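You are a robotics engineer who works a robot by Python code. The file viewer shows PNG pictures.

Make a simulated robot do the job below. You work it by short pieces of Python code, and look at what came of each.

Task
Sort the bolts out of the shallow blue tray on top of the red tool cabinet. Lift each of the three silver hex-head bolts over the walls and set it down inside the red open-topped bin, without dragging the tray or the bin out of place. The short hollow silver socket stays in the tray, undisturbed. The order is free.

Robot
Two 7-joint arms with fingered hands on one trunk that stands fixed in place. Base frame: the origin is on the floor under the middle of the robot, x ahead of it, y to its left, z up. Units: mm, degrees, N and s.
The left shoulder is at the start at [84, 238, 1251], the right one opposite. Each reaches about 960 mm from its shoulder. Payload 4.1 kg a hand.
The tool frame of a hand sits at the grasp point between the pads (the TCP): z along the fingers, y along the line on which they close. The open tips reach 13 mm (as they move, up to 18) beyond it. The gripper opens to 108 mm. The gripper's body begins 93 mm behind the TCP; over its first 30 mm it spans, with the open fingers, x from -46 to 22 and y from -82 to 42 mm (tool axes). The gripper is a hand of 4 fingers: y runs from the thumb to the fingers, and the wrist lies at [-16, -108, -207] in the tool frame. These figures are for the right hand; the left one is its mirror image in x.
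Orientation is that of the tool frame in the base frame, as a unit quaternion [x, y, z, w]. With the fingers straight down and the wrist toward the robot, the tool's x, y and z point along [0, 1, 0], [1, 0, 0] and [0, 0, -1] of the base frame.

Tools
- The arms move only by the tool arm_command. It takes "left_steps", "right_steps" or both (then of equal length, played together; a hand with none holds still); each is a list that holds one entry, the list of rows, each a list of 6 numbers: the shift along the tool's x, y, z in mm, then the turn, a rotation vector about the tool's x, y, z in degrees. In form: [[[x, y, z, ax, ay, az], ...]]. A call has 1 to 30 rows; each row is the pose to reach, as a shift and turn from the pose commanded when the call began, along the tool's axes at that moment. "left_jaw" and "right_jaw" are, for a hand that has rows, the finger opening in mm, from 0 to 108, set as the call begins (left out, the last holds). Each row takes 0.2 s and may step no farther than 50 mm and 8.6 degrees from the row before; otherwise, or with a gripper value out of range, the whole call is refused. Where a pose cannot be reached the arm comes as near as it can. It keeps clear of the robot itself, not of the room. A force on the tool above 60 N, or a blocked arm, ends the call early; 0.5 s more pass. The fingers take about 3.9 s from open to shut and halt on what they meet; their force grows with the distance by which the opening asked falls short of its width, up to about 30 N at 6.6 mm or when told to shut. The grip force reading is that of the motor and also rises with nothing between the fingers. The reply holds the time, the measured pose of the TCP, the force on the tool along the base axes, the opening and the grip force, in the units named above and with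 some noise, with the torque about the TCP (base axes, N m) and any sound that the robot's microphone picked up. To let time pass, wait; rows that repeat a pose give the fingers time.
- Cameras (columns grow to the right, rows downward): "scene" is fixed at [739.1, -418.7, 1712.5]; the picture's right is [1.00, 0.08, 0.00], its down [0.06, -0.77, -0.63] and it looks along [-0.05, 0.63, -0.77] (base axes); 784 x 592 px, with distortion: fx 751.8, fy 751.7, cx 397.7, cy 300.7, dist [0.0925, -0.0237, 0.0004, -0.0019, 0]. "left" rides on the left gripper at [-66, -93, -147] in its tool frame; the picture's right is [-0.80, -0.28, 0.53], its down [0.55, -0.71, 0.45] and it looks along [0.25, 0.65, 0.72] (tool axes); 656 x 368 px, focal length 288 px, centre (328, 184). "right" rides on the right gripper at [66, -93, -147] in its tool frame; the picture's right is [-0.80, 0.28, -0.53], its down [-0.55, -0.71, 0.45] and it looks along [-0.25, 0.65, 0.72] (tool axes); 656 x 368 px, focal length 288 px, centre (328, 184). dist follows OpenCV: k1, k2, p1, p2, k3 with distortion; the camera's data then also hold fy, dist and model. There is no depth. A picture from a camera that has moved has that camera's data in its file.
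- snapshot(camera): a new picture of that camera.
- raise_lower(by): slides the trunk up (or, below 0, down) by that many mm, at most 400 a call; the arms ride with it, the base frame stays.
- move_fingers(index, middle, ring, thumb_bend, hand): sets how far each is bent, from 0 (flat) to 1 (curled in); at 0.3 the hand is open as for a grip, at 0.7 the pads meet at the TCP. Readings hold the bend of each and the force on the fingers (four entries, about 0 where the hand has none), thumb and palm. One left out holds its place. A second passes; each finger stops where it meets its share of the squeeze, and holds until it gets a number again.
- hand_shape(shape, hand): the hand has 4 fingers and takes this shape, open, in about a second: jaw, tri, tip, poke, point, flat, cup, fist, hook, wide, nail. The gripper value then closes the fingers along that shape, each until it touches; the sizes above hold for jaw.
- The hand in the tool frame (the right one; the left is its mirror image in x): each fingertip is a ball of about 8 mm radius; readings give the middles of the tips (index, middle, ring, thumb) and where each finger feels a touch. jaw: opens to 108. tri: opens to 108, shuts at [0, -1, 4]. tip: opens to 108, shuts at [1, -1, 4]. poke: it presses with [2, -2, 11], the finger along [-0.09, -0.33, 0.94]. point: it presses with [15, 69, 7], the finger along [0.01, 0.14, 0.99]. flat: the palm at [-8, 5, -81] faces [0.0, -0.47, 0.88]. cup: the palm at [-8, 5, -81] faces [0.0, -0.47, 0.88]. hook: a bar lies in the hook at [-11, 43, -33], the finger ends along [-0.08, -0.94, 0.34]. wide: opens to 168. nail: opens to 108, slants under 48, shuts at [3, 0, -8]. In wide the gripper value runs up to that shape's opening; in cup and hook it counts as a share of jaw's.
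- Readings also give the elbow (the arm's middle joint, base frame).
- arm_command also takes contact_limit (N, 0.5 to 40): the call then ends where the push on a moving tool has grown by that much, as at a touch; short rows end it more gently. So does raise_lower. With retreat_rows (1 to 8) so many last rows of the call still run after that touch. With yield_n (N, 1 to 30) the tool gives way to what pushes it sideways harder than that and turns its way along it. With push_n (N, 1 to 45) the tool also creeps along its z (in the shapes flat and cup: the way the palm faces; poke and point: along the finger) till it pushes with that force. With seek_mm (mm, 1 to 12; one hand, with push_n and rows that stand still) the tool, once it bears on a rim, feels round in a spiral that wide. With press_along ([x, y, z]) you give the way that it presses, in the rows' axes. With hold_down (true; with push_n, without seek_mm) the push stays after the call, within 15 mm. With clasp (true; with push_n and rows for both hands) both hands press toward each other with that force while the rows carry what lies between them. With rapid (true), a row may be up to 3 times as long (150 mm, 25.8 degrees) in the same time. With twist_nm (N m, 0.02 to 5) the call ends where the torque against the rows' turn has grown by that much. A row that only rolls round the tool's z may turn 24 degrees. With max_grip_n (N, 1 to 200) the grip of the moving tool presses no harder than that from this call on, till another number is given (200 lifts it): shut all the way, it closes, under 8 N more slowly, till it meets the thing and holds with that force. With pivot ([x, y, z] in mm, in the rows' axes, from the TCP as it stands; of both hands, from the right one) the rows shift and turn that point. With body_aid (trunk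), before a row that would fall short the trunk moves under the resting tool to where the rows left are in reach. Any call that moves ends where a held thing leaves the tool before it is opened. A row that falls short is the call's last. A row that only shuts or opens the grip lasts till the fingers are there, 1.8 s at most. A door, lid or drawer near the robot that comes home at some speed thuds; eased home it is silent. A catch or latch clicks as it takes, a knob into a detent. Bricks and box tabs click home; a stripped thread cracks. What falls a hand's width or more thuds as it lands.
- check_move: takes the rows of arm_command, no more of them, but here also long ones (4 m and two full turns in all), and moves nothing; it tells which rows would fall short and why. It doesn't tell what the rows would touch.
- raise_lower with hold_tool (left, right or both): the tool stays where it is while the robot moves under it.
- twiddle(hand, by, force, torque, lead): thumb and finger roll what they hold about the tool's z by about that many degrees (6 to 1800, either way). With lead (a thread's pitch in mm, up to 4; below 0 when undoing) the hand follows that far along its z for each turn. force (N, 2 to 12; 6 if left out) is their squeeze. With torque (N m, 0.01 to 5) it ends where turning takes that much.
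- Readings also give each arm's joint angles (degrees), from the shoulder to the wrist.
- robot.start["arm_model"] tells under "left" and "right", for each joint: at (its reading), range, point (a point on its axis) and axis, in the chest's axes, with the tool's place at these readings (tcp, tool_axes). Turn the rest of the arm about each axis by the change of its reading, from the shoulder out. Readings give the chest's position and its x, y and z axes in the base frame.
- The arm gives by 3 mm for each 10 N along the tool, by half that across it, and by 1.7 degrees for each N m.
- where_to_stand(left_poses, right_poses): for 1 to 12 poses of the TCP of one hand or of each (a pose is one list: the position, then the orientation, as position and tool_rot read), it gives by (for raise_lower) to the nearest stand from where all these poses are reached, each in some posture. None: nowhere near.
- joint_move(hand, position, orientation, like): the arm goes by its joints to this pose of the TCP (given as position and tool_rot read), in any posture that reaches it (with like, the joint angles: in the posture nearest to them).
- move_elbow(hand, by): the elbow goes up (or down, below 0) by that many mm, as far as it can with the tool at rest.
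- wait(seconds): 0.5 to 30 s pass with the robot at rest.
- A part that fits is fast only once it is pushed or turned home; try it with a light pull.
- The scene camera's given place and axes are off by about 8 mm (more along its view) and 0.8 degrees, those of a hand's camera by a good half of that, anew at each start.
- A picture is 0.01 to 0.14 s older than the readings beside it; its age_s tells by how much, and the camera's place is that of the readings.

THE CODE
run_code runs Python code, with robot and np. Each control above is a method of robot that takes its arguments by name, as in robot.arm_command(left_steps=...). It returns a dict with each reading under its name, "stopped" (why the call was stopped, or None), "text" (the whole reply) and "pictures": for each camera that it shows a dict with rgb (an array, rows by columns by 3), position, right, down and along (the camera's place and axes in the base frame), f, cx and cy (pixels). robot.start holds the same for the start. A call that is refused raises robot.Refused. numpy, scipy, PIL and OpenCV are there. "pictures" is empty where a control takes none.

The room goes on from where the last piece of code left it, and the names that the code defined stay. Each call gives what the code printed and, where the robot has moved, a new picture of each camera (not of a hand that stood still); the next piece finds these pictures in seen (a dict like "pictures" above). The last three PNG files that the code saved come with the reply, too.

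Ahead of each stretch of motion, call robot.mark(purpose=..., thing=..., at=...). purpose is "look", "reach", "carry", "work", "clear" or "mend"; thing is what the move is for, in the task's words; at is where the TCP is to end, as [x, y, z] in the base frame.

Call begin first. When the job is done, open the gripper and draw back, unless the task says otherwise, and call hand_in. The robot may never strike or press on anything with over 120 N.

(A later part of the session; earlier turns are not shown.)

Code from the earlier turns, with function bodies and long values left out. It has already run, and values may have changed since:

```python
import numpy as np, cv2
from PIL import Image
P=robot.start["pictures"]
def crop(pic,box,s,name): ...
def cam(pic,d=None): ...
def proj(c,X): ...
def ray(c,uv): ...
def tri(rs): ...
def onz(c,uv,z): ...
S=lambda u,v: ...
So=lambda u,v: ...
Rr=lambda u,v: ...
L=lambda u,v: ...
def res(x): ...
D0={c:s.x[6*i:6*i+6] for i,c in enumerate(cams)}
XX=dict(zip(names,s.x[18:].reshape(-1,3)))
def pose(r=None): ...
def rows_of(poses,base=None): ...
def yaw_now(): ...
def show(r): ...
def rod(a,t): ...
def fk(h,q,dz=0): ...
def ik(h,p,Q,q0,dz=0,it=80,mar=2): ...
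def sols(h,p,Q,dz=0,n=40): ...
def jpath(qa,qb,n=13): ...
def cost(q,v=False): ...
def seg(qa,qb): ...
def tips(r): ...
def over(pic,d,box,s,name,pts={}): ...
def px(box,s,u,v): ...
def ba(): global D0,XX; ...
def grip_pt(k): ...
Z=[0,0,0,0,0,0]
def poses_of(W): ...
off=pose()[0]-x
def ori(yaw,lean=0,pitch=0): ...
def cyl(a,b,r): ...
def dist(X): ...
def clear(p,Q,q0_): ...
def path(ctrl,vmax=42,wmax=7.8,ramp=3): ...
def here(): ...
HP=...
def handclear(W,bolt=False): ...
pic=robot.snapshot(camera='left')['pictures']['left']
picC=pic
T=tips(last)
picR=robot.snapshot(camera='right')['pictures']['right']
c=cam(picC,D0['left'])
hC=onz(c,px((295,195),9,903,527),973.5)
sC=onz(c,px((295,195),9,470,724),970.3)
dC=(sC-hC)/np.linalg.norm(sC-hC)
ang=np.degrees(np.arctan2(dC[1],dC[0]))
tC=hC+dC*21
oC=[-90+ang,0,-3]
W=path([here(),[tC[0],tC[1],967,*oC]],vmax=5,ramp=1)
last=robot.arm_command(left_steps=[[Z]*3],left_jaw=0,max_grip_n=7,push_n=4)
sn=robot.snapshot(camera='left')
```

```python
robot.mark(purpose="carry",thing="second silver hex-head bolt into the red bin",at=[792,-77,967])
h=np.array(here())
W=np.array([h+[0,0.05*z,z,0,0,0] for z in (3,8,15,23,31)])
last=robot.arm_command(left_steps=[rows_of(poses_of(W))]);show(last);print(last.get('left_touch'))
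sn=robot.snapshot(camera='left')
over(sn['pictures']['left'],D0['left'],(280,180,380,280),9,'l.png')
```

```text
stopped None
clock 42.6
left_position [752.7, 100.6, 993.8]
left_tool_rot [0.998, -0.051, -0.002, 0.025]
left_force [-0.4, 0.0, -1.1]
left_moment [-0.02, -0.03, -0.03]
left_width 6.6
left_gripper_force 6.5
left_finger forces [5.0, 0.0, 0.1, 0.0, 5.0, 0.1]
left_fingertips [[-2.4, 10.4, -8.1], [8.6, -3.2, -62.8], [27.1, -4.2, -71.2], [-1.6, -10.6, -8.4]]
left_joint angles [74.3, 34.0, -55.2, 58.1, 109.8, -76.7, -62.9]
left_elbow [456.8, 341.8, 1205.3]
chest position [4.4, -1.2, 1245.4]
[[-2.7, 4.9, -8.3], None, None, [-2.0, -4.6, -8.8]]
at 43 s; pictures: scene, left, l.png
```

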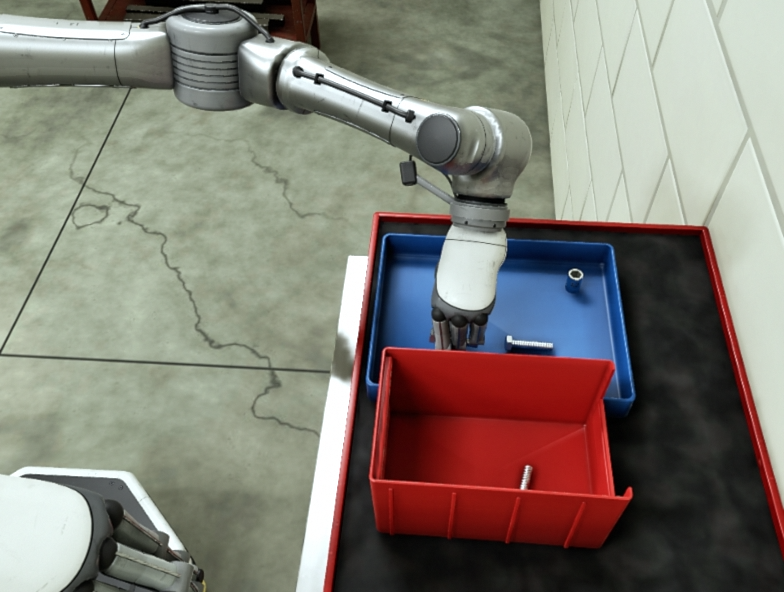

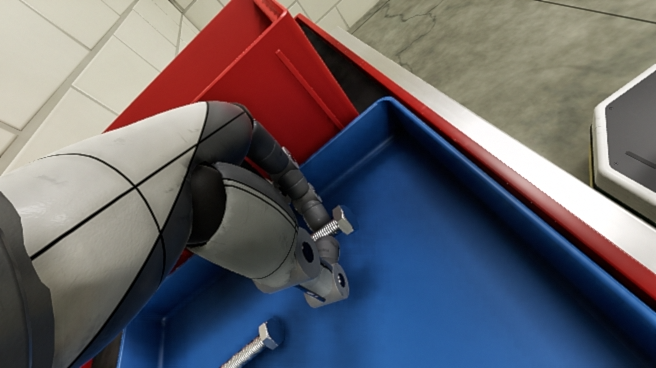

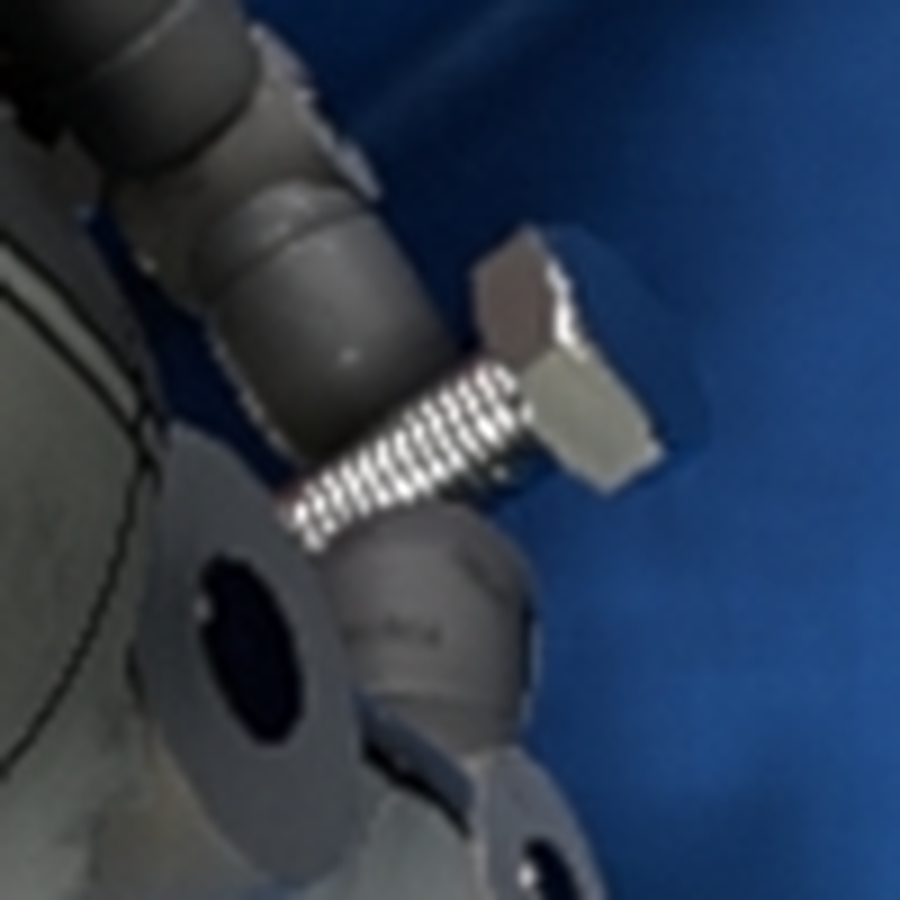

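```python
h=here()
e2=[792,-77,984,-13,-2,5]
W=path([h,[h[0],h[1]+3,1060,-92,0,-2],[h[0]+4,h[1]+4,1155,-80],[792,-75,1150,-18,-1,2],[792,-76,1070,*e2[3:]],e2],vmax=30,wmax=7,ramp=4)
print(len(W),handclear(W,True))
robot.mark(purpose="carry",thing="second silver hex-head bolt into the red bin",at=[792,-77,967])
last=robot.arm_command(left_steps=[rows_of(poses_of(W))]);print(last['stopped'],last['left_position'],last['left_force'],last['left_joint angles'],last.get('left_touch'))
c=clear(np.array([792,-77,965.]),ori(*e2[3:]),last['left_joint angles'])[0];print(c)
if last['stopped'] is None and min(c['j6'],c['fore'])>15:
    W=path([here(),[792,-77,964,*e2[3:]]],vmax=4,ramp=1)
    last=robot.arm_command(left_steps=[rows_of(poses_of(W))],contact_limit=2.5);show(last);print(last.get('left_touch'))
```

```text
22 [18, 19, 20, 21, 33, 53, 60, 51, 45, 44, 44, 43, 43, 47, 39, 15, 14, 11, 11, 10, 10, 10]
None [793.1, -78.0, 983.2] [-0.6, 0.1, -0.2] [85.4, 18.7, -82.7, 65.4, 63.2, -58.6, 60.7] [[-2.7, 4.5, -8.1], None, None, [-2.3, -4.9, -8.7]]
{'j6': 33, 'fore': 36, 'j7': 20, 'cam': 25, 'hand': 10}
stopped None
clock 49.0
left_position [792.9, -75.8, 965.6]
left_tool_rot [0.782, 0.622, -0.04, -0.021]
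left_force [-0.5, -0.2, 0.6]
left_moment [0.01, -0.04, -0.02]
left_width 5.2
left_gripper_force 7.6
left_finger forces [6.5, 0.0, 0.0, 0.1, 5.4, 0.0]
left_fingertips [[-3.1, 8.8, -8.4], [9.1, -1.1, -63.2], [27.1, -4.2, -71.2], [-1.4, -12.2, -8.6]]
left_joint angles [83.8, 18.4, -83.1, 65.2, 61.8, -57.6, 61.2]
left_elbow [473.3, 222.3, 1220.7]
chest position [6.0, -2.0, 1245.6]
[[-2.8, 3.7, -5.5], None, None, [-1.8, -5.5, -8.3]]
at 49 s; pictures: scene, left
```

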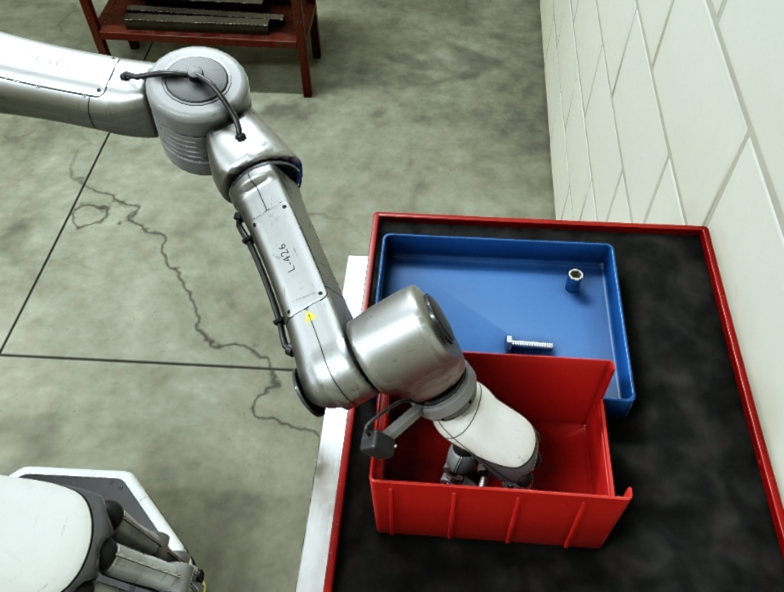

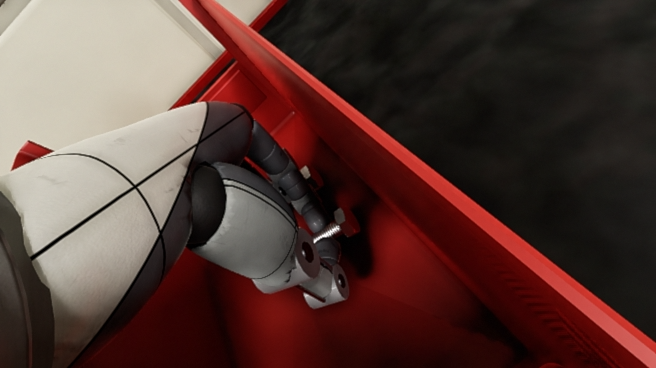

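```python
h=here()
dB=(XX['Bt']-XX['Bh']);dB/=np.linalg.norm(dB);gB=XX['Bh']+dB*16;print(gB)
for yw in (-88,-83,-78):
  for ln in (4,8,11,14,17):
    o_=[yw,ln,-2]; t_=gB-ori(*o_).apply([-2.3,0,-8.3])
    out=[]
    for dz in (0,-70):
        q,e,_=ik('left',t_-off,ori(*o_),[72,25,-45,45,90,-70,-75],dz)
        out.append((round(e,3),round(q[3])))
    seq=np.array([[792,-75,1130,-15,0,0],[790,110,1130,-80,8,0],[*t_[:2],1020,*o_],[*t_[:2],962,*o_]],float)
    print(yw,ln,t_,out,robot.check_move(left_steps=[rows_of(poses_of(seq))])['text'].split('\n')[0][:200])
```

```text
[841.5 120.5 972.6]
-88 4 [844.4 120.3 964.5] [(np.float64(0.09), 14), (np.float64(0.063), 9)] left hand would fall short: row 3, 4 (row 3: the arm is stretched; short by 32.0 mm and 2.0 degrees; no clear posture reaches the last pose from here; it does with the tool turned by [1.0, -30.0, 1.0]
-88 8 [844.9 120.3 964.7] [(np.float64(0.028), 16), (np.float64(0.011), 21)] left hand would fall short: row 3, 4 (row 3: the arm is stretched; short by 15.0 mm and 1.0 degrees; no clear posture reaches the last pose from here; it does with the tool turned by [22.0, -21.0, 4.0
-88 11 [845.3 120.3 964.9] [(np.float64(0.001), 26), (np.float64(0.001), 36)] left hand would fall short: row 4 (row 4: the arm is stretched; short by 29.0 mm and 0.0 degrees; the last pose is in reach with the trunk moved by -50.0 mm; with body_aid the robot looks for a place 
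-88 14 [845.7 120.3 965.1] [(np.float64(0.0), 40), (np.float64(0.0), 45)] every row is in reach
-88 17 [846.1 120.3 965.3] [(np.float64(0.0), 48), (np.float64(0.0), 52)] every row is in reach
-83 4 [844.4 120.5 964.5] [(np.float64(0.045), 13), (np.float64(0.02), 19)] left hand would fall short: row 3, 4 (row 3: the arm is stretched; short by 20.0 mm and 1.0 degrees; no clear posture reaches the last pose from here; it does with the tool turned by [4.0, -30.0, 1.0]
-83 8 [844.9 120.6 964.7] [(np.float64(0.001), 26), (np.float64(0.001), 36)] left hand would fall short: row 4 (row 4: the arm is stretched; short by 30.0 mm and 0.0 degrees; the last pose is in reach with the trunk moved by -50.0 mm; with body_aid the robot looks for a place 
-83 11 [845.3 120.6 964.9] [(np.float64(0.0), 40), (np.float64(0.001), 45)] every row is in reach
-83 14 [845.7 120.7 965.1] [(np.float64(0.0), 48), (np.float64(0.001), 52)] every row is in reach
-83 17 [846.1 120.7 965.3] [(np.float64(0.0), 54), (np.float64(0.0), 57)] every row is in reach
-78 4 [844.3 120.8 964.5] [(np.float64(0.008), 21), (np.float64(0.001), 31)] left hand would fall short: row 3, 4 (row 3: the arm is stretched; short by 6.0 mm and 0.0 degrees; the last pose is in reach with the trunk moved by -100.0 mm; with body_aid the robot looks for a pla
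-78 8 [844.9 120.9 964.7] [(np.float64(0.0), 40), (np.float64(0.001), 45)] every row is in reach
-78 11 [845.3 121.  964.9] [(np.float64(0.0), 48), (np.float64(0.001), 51)] every row is in reach
-78 14 [845.7 121.1 965.1] [(np.float64(0.0), 53), (np.float64(0.0), 57)] every row is in reach
-78 17 [846.1 121.1 965.3] [(np.float64(0.0), 58), (np.float64(0.0), 61)] every row is in reach
at 49 s; pictures: scene
```

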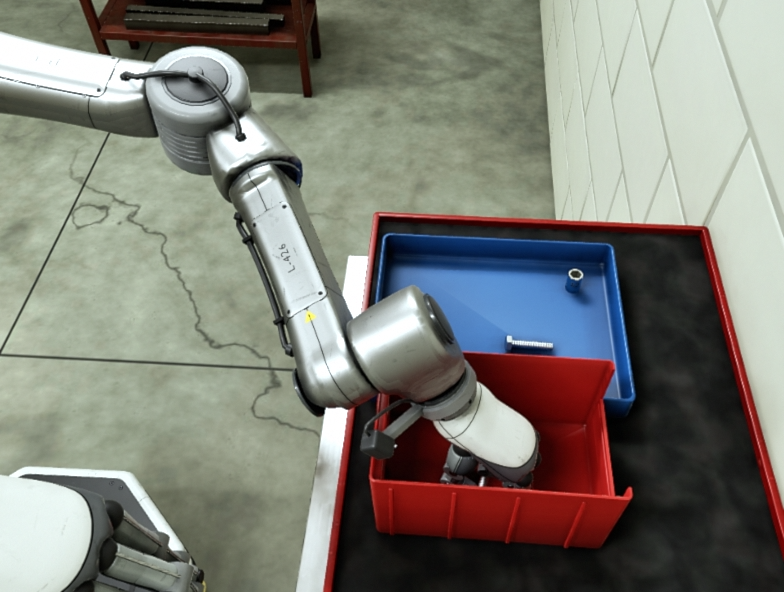

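```python
oB=[-84,12,-2];tB=gB-ori(*oB).apply([-2.3,0,-8.3])
h=here();h[2]+=2
W=path([h,[h[0],h[1]+3,1020,*h[3:]],[795,-68,1135,-18,0,2],[832,122,1135,-78,12,0],[tB[0]-3,tB[1],1050,*oB],[tB[0],tB[1],988,*oB]],vmax=38,ramp=3)
print(len(W),handclear(W))
ck=robot.check_move(left_steps=[rows_of(poses_of(W))])['text'];print(ck)
if ck.startswith('every row') and min(handclear(W))>=6:
    robot.mark(purpose="clear",thing="second silver hex-head bolt",at=[795,-70,1100])
    h1=list(h);h1[2]-=1
    last=robot.arm_command(left_steps=[rows_of(poses_of(np.array([h1,h])))],left_jaw=20);print(last['left_width'],last['left_finger forces'])
    if max(last['left_finger forces'])<1:
        robot.mark(purpose="reach",thing="third silver hex-head bolt",at=tB.tolist())
        last=robot.arm_command(left_steps=[rows_of(poses_of(W))]);show(last)
        T=tips(last);pic=robot.snapshot(camera='left')['pictures']['left']
        over(pic,D0['left'],(280,175,410,305),7,'l.png',{'Bh':XX['Bh'],'Bt':XX['Bt'],'i':T[0],'t':T[3],'g':gB})
```

```text
18 [12, 13, 14, 22, 37, 54, 46, 45, 45, 43, 44, 48, 53, 41, 37, 37, 37, 37]
every row is in reach
left fingertips at the last pose, as now bent (base frame): [[841.0, 111.0, 995.0], [840.0, 124.0, 1051.0], [856.0, 128.0, 1062.0], [840.0, 132.0, 995.0]]
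8.5 [0.0, 0.0, 0.0, 0.0, 0.0, 0.0]
stopped None
clock 54.8
left_position [847.9, 120.2, 986.9]
left_tool_rot [0.994, 0.049, 0.102, 0.009]
left_force [0.5, 0.3, -0.3]
left_moment [-0.02, -0.03, -0.01]
left_width 19.4
left_gripper_force 0.1
left_finger forces [0.0, 0.0, 0.0, 0.0, 0.0, 0.1]
left_fingertips [[-2.2, 17.9, -6.2], [9.0, -4.5, -51.1], [26.7, -7.1, -59.9], [-1.3, -18.0, -8.9]]
left_joint angles [78.0, 27.8, -56.2, 40.4, 103.7, -65.2, -69.2]
left_elbow [468.5, 294.3, 1219.1]
chest position [6.0, -1.4, 1247.8]
at 55 s; pictures: scene, left, l.png
```

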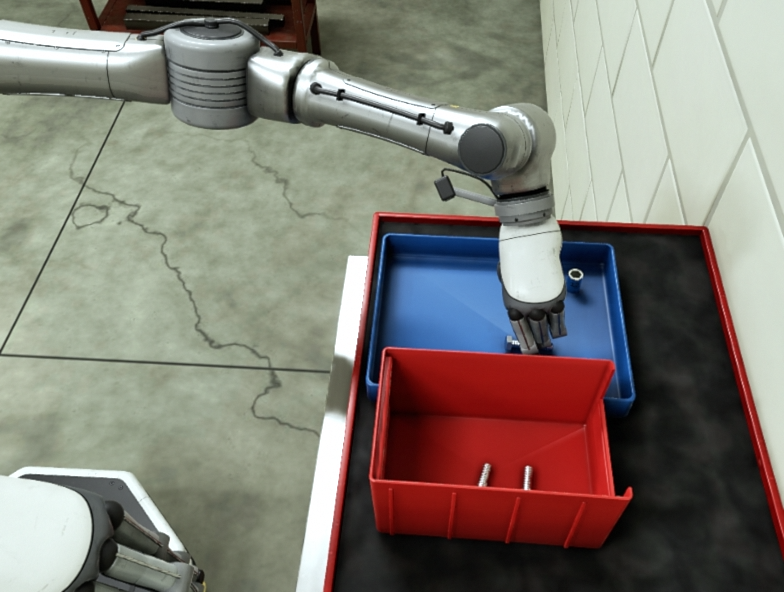

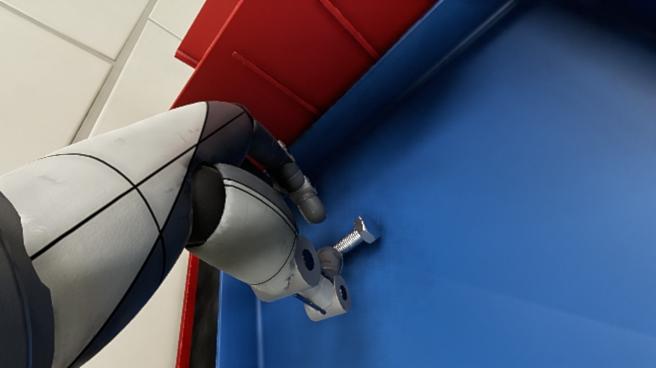

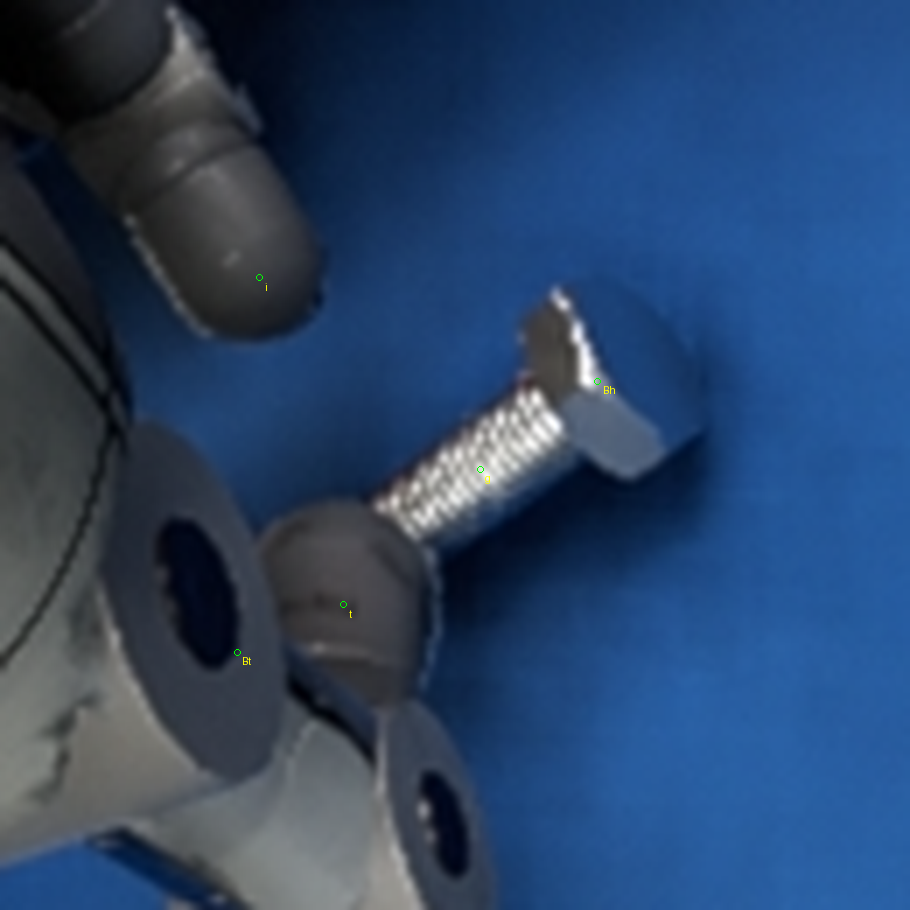

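```python
robot.mark(purpose="reach",thing="third silver hex-head bolt",at=tB.tolist())
W=path([here(),[tB[0],121.2,968,*oB]],vmax=5,ramp=1)
last=robot.arm_command(left_steps=[rows_of(poses_of(W))],contact_limit=4);print(last['stopped'],last['left_position'],last['left_force'])
dn=pose()[1].inv().apply([0,0,-1]).tolist()
last=robot.arm_command(left_steps=[[Z]*3],push_n=5,press_along=dn);show(last);print(last.get('left_touch'))
if last['left_position'][2]<967 and last['left_force'][2]>3:
    last=robot.arm_command(left_steps=[[Z]*3],left_jaw=0,max_grip_n=7,push_n=5,press_along=dn);show(last);print(last.get('left_touch'))
    over(robot.snapshot(camera='left')['pictures']['left'],D0['left'],(280,180,380,280),9,'l.png')
```

```text
None [844.1, 120.7, 969.1] [0.1, -0.4, 0.0]
stopped None
clock 57.3
left_position [844.9, 121.4, 965.5]
left_tool_rot [0.993, 0.049, 0.107, 0.013]
left_force [1.1, -0.1, 4.4]
left_moment [0.02, 0.02, -0.03]
left_width 20.5
left_gripper_force 0.1
left_finger forces [1.4, 0.0, 0.0, 0.1, 2.4, 0.1]
left_fingertips [[-2.5, 18.4, -8.2], [9.0, -4.5, -51.1], [26.7, -7.1, -59.9], [-1.3, -18.0, -8.9]]
left_joint angles [75.7, 27.8, -55.8, 41.9, 102.9, -63.2, -69.7]
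left_elbow [466.3, 295.7, 1204.5]
chest position [5.3, -0.6, 1247.1]
[[-5.1, 14.8, 0.6], None, None, [-5.8, -13.6, 0.3]]
stopped None
clock 59.2
left_position [845.4, 120.9, 965.0]
left_tool_rot [0.993, 0.049, 0.107, 0.014]
left_force [0.4, 0.0, 3.0]
left_moment [-0.02, 0.02, 0.01]
left_width 7.4
left_gripper_force 7.0
left_finger forces [9.3, 0.1, 0.0, 0.0, 6.4, 0.0]
left_fingertips [[-2.7, 10.0, -8.1], [9.6, -3.7, -58.5], [27.2, -6.1, -67.9], [-1.7, -11.0, -8.9]]
left_joint angles [75.8, 27.5, -55.7, 41.3, 103.0, -63.3, -70.1]
left_elbow [464.2, 298.3, 1201.3]
chest position [5.2, -0.6, 1247.0]
[[-4.0, 6.5, -4.5], None, None, [-2.2, -4.1, -8.2]]
at 59 s; pictures: scene, left, l.png
```

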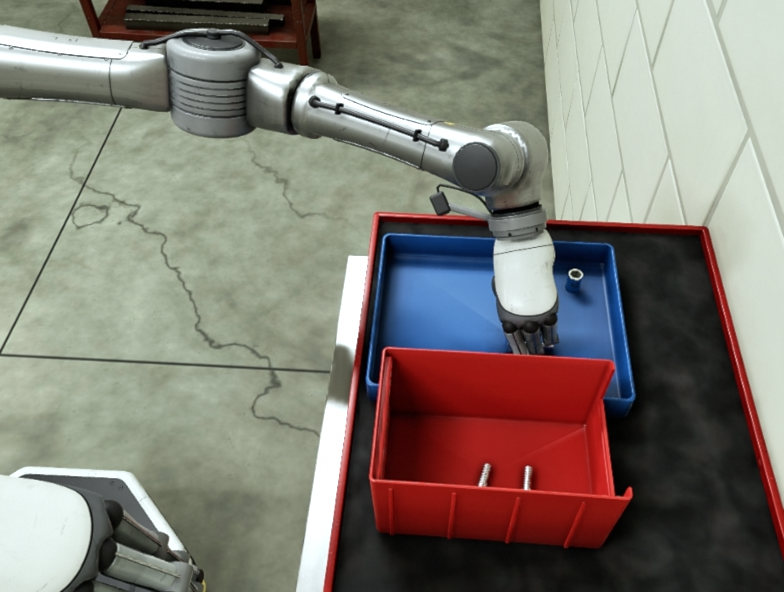

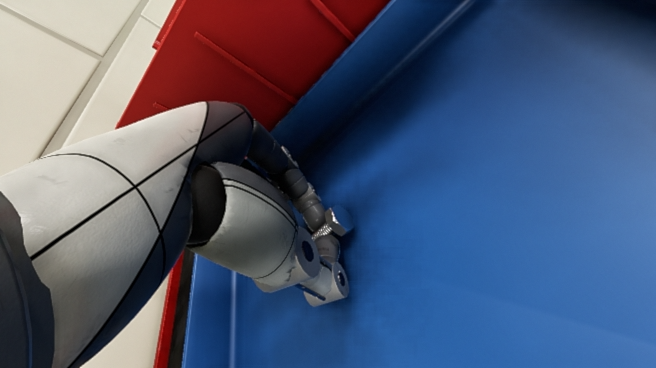

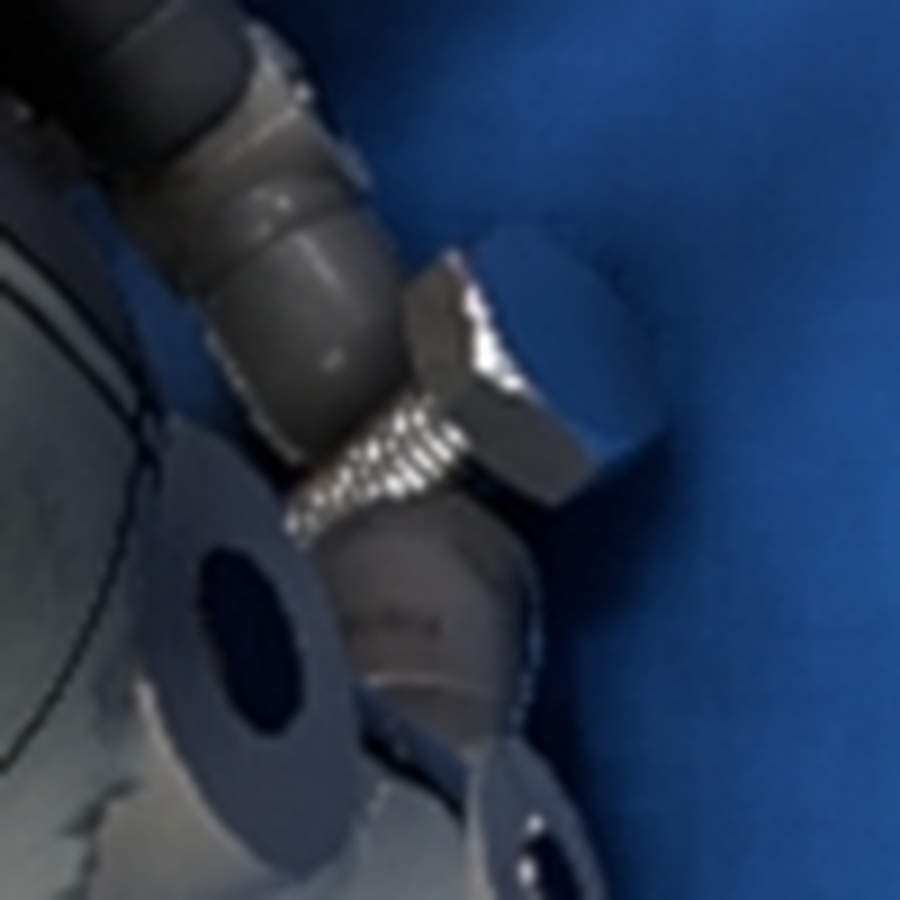

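```python
cs=cam(seen['scene'],D0['scene'])
BL=[]
for a,b_ in [((530,466),(525.5,489)),((488,464),(482,487))]:
    t=onz(cs,a,971);m=onz(cs,b_,973);d=(m-t)/np.linalg.norm(m-t);print(t,t+d*54);BL+=[t+d*s for s in np.linspace(3,54,14)]
BL=np.array(BL)
FS=np.array([[-2,y,-8-max(0,abs(y)-18)*.45] for y in np.linspace(-50,50,21)])
def score(w,v=False):
    p=np.array([w[0],w[1],966.]);Q=ori(*w[2:])
    c,e,q=clear(p,Q,[83.8,18.4,-83.1,65.2,61.8,-57.6,61.2]);c['hand']=dist(p+Q.apply(HP))
    f=np.linalg.norm((p+Q.apply(FS))[:,None]-BL,axis=2).min()-13
    Qb=ori(w[2]);hb=p+Qb.apply([-19,0,-8]);tb=p+Qb.apply([37,0,-5])
    hd=np.linalg.norm(hb-BL,axis=1).min()-15;tw=16-tb[1]
    if v: print(w,c,round(f),round(hd),round(tw),q)
    return min(c['j6']-8,c['fore']-8,c['j7']-3,c['cam']-3,c['hand'],f+8,hd+6,tw+4)-1000*e
cand=[(x,y,yw,ln,pt) for x in(762,768,774,820) for y in(-30,-36,-42,-50) for yw in(-10,0,8) for ln in(3,6,9) for pt in(5,9,13)]
sc=[score(w) for w in cand]
for i in np.argsort(sc)[::-1][:8]: print(round(sc[i],1),end=' ');score(cand[i],True)
```

```text
[845.1 -39.6 971. ] [833.4 -92.2 974.8]
[800.3 -40.6 971. ] [787.7 -93.  974.8]
5.8 (774, -30, 0, 9, 13) {'j6': 42, 'fore': 45, 'j7': 21, 'cam': 21, 'hand': np.float64(6.974214029426513)} -2 9 9 [ 87.3  15.6 -85.7  60.7  67.5 -74.6  65.9]
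5.6 (768, -30, 0, 9, 13) {'j6': 46, 'fore': 48, 'j7': 15, 'cam': 21, 'hand': np.float64(6.974214029426513)} -2 15 9 [ 87.2  16.5 -85.7  63.1  67.  -75.2  67.3]
5.6 (774, -30, 0, 6, 9) {'j6': 43, 'fore': 47, 'j7': 11, 'cam': 21, 'hand': np.float64(5.596765587078849)} -2 9 9 [ 85.8  19.4 -85.4  68.   62.4 -71.8  71.5]
5.6 (774, -30, 0, 9, 9) {'j6': 42, 'fore': 46, 'j7': 11, 'cam': 16, 'hand': np.float64(7.572032611206296)} -2 9 9 [ 86.6  17.7 -86.6  66.1  62.5 -73.6  70.5]
5.5 (762, -30, 0, 9, 13) {'j6': 48, 'fore': 51, 'j7': 10, 'cam': 21, 'hand': np.float64(6.974214029426513)} -2 20 9 [ 87.   17.3 -85.6  65.3  66.5 -75.7  68.6]
5.3 (820, -30, 0, 6, 5) {'j6': 17, 'fore': 23, 'j7': 19, 'cam': 16, 'hand': np.float64(5.979928568326542)} -3 6 9 [ 86.1  14.5 -86.4  55.3  61.4 -65.9  65.9]
5.2 (820, -30, 0, 6, 13) {'j6': 32, 'fore': 42, 'j7': 24, 'cam': 26, 'hand': np.float64(5.197307209091477)} -3 6 9 [ 88.4   7.  -85.   37.6  73.6 -68.   52. ]
5.2 (768, -30, 0, 6, 13) {'j6': 47, 'fore': 50, 'j7': 15, 'cam': 26, 'hand': np.float64(5.197307209091477)} -2 15 9 [ 86.3  18.3 -84.5  65.2  67.  -73.4  68.2]
at 59 s; pictures: none, as the robot has not moved
```

```python
HP=np.array([[min(x,37) if z>-70 else x,y,z] for x,y,z in HP])
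e3=[777,-29,990,-2,8,10]
score((777,-28,-2,8,10),True)
h=np.array(here())
W0=np.array([h+[0,0,z,0,0,0] for z in (3,8,15,23,31)]);h2=W0[-1]
W1=path([h2,[h2[0]-6,h2[1],1060,*h2[3:]],[822,110,1155,-74,12,0],[780,-40,1150,-6,7,6],[778,-38,1060,*e3[3:]],e3],vmax=30,wmax=7,ramp=3.5)
W=np.vstack([W0,W1]);print(len(W),handclear(W,True))
ck=robot.check_move(left_steps=[rows_of(poses_of(W))])['text'];print(ck)
if ck.startswith('every row') and min(handclear(W,True))>=8:
    robot.mark(purpose="carry",thing="third silver hex-head bolt into the red bin",at=[777,-28,968])
    last=robot.arm_command(left_steps=[rows_of(poses_of(W))]);show(last);print(last.get('left_touch'))
    print(clear(np.array([777,-28,966.]),ori(*e3[3:]),last['left_joint angles'])[0])
```

```text
(777, -28, -2, 8, 10) {'j6': 42, 'fore': 44, 'j7': 16, 'cam': 19, 'hand': np.float64(13.164706997429235)} -1 7 7 [ 86.5  18.1 -86.   65.4  63.9 -72.   67.5]
27 [37, 37, 37, 37, 37, 37, 37, 36, 35, 44, 60, 62, 54, 45, 40, 40, 42, 43, 41, 36, 26, 19, 17, 15, 12, 10, 10]
every row is in reach
left fingertips at the last pose, as now bent (base frame): [[788.0, -34.0, 994.0], [783.0, -29.0, 1048.0], [783.0, -13.0, 1060.0], [767.0, -33.0, 999.0]]
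stopped None
clock 66.0
left_position [775.0, -28.8, 987.2]
left_tool_rot [0.711, 0.695, -0.011, -0.109]
left_force [0.0, 0.4, 0.3]
left_moment [0.0, 0.02, -0.02]
left_width 3.7
left_gripper_force 3.1
left_finger forces [2.8, 0.1, 0.0, 0.1, 2.8, 0.0]
left_fingertips [[-4.0, 9.9, -6.7], [9.1, -4.1, -59.2], [27.4, -4.5, -67.6], [-1.9, -10.4, -9.4]]
left_joint angles [86.6, 19.0, -82.9, 66.8, 62.9, -74.6, 67.0]
left_elbow [475.4, 220.6, 1243.6]
chest position [5.5, -1.5, 1246.4]
[[-2.3, 3.6, -6.8], None, None, [-3.7, -4.5, -6.3]]
{'j6': 41, 'fore': 44, 'j7': 16, 'cam': 19, 'hand': 4}
at 66 s; pictures: scene, left
```

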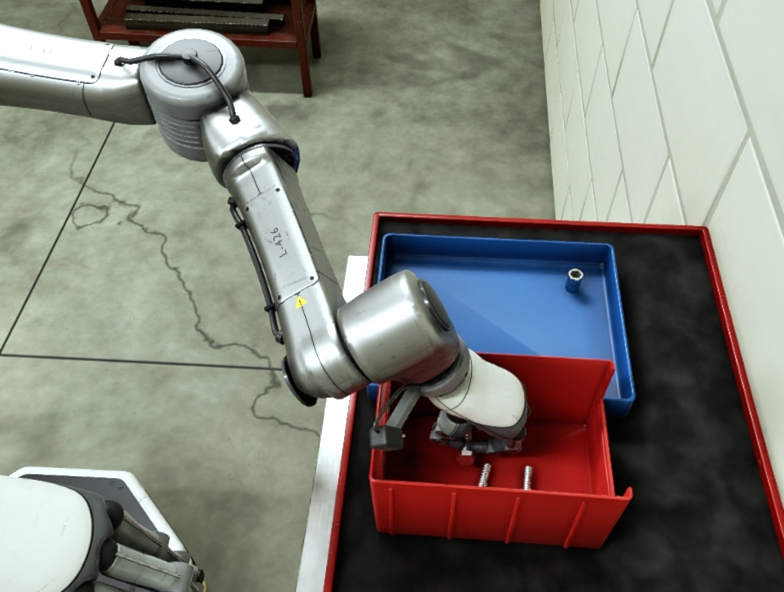

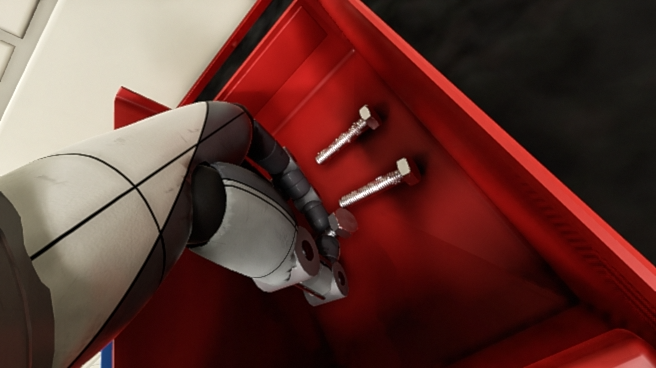

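```python
robot.mark(purpose="carry",thing="third silver hex-head bolt into the red bin",at=[776,-29,968])
W=path([here(),[776,-29,967,*e3[3:]]],vmax=4,ramp=1)
last=robot.arm_command(left_steps=[rows_of(poses_of(W))],contact_limit=2.5);show(last);print(last.get('left_touch'));print(last['text'].split('\n')[-2:])
```

```text
stopped stopped in row 3 (left hand): the held thing left the tool; the commanded pose is now the measured one
clock 66.9
left_position [776.8, -27.6, 980.2]
left_tool_rot [0.71, 0.695, -0.011, -0.109]
left_force [1.0, -0.8, 0.0]
left_moment [0.01, 0.0, 0.03]
left_width 0.0
left_gripper_force 7.2
left_finger forces [0.0, 0.0, 0.0, 0.1, 0.0, 0.0]
left_fingertips [[-3.0, 7.2, -7.8], [10.2, -2.2, -58.9], [26.6, -5.5, -67.6], [-3.3, -8.0, -8.8]]
left_joint angles [86.0, 18.5, -83.1, 66.0, 62.5, -74.0, 66.8]
left_elbow [476.4, 216.7, 1239.2]
chest position [5.5, -1.3, 1246.4]
None
['chest axes: [[1.0, 0.0, -0.0045], [0.0, 1.0, 0.0015], [0.0045, -0.0015, 1.0]]', 'stopped in row 3 (left hand): the held thing left the tool; the commanded pose is now the measured one']
at 67 s; pictures: scene, left
```

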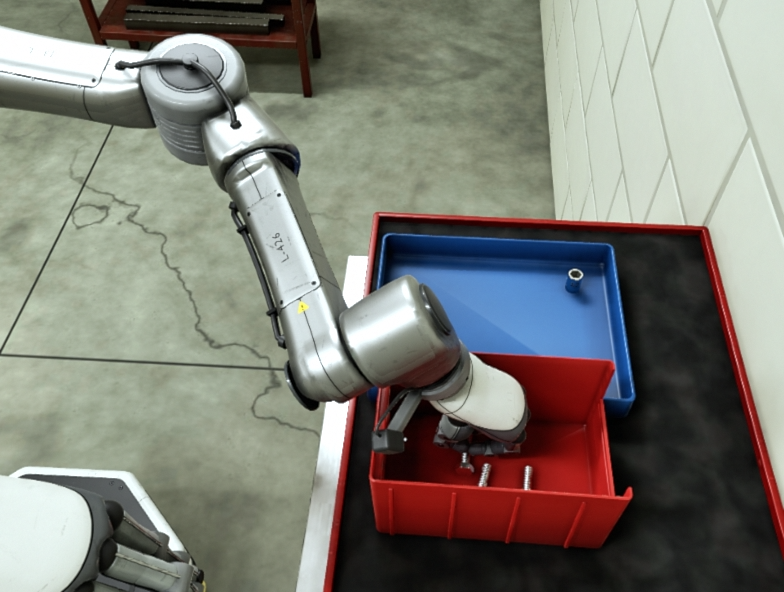

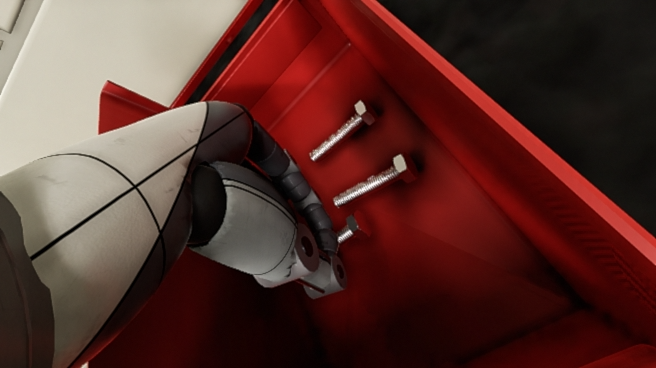

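```python
h=here()
W=path([h,[780,-38,1050,*h[3:]],[775,-35,1170,-5,4,5],[620,130,1200,-20,0,0]],vmax=34,ramp=3)
print(len(W),handclear(W))
ck=robot.check_move(left_steps=[rows_of(poses_of(W))])['text'];print(ck)
if ck.startswith('every row'):
    robot.mark(purpose="clear",thing="red open-topped bin",at=[620,130,1200])
    last=robot.arm_command(left_steps=[rows_of(poses_of(W))],left_jaw=108,max_grip_n=200);show(last)
a=robot.snapshot(camera='scene')['pictures']['scene']['rgb']
im=np.hstack([np.asarray(P['scene']['rgb'])[200:570,340:670],np.asarray(a)[200:570,340:670]]).astype(np.uint8)
Image.fromarray(im).resize((1320,740),Image.LANCZOS).save('cmp.png')
```

```text
14 [15, 18, 21, 32, 46, 57, 66, 76, 85, 95, 109, 126, 138, 144]
every row is in reach
left fingertips at the last pose, as now bent (base frame): [[625.0, 123.0, 1208.0], [620.0, 139.0, 1259.0], [623.0, 156.0, 1267.0], [613.0, 128.0, 1209.0]]
stopped None
clock 70.7
left_position [619.5, 127.4, 1198.8]
left_tool_rot [0.819, 0.573, -0.003, 0.001]
left_force [-0.4, 0.6, -0.4]
left_moment [-0.02, 0.02, 0.01]
left_width 99.8
left_gripper_force 0.1
left_finger forces [0.0, 0.0, 0.0, 0.0, 0.0, 0.1]
left_fingertips [[-0.7, 61.2, 2.6], [8.4, -3.4, -51.1], [27.4, -7.8, -60.2], [7.5, -61.0, 2.6]]
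left_joint angles [86.9, 64.7, -64.0, 123.8, 73.3, -75.0, 62.2]
left_elbow [372.6, 483.7, 1342.8]
chest position [5.4, -1.4, 1246.1]
at 71 s; pictures: scene, left, cmp.png
```

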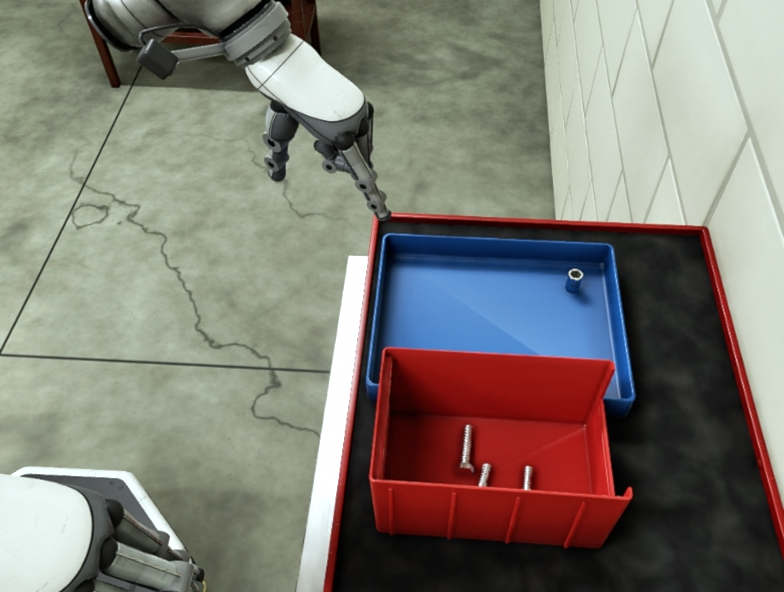

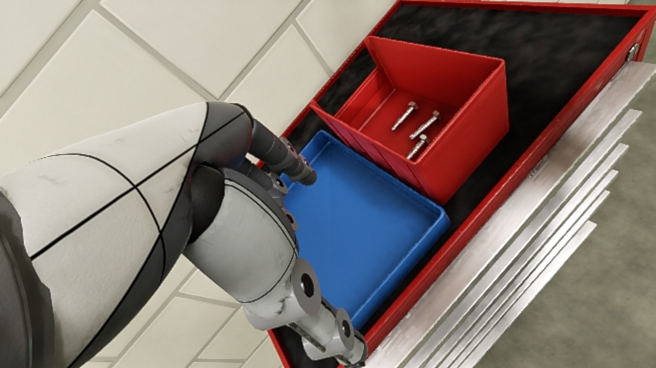

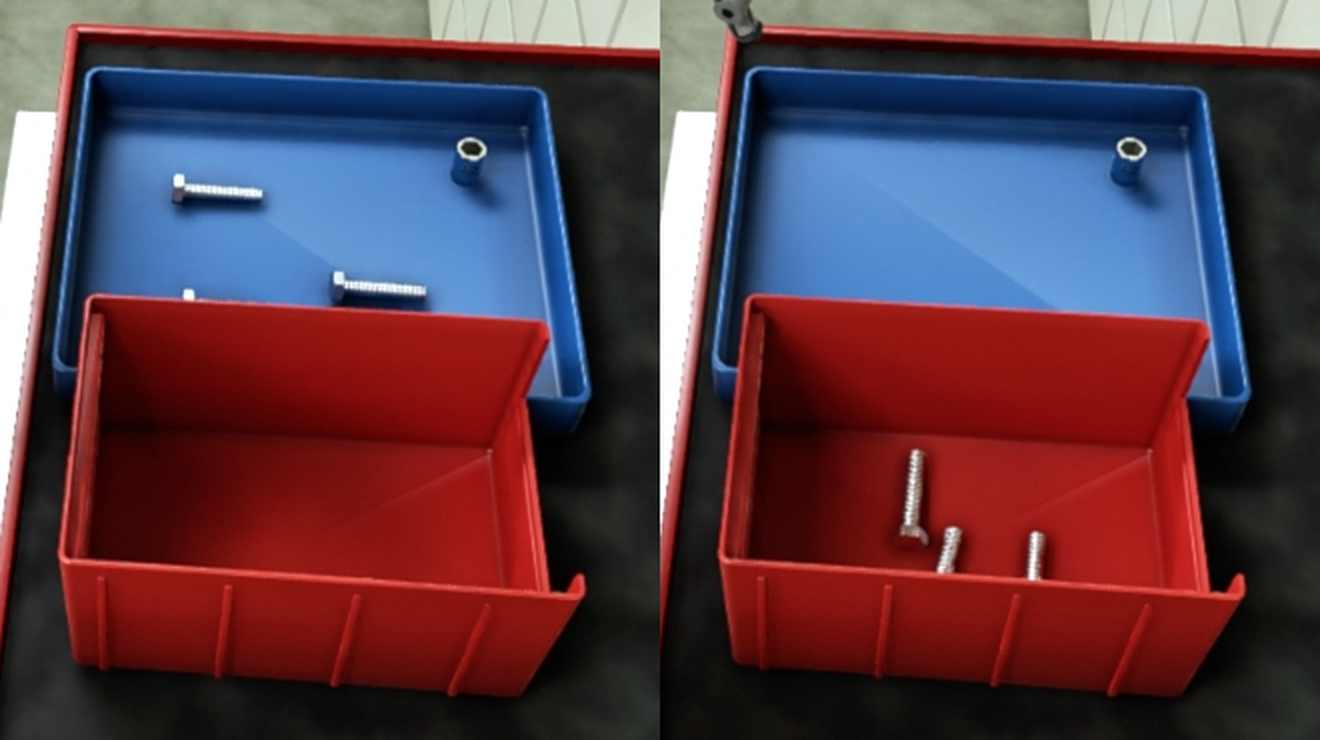

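Request:
hand_in()

```text
Handed in.
```

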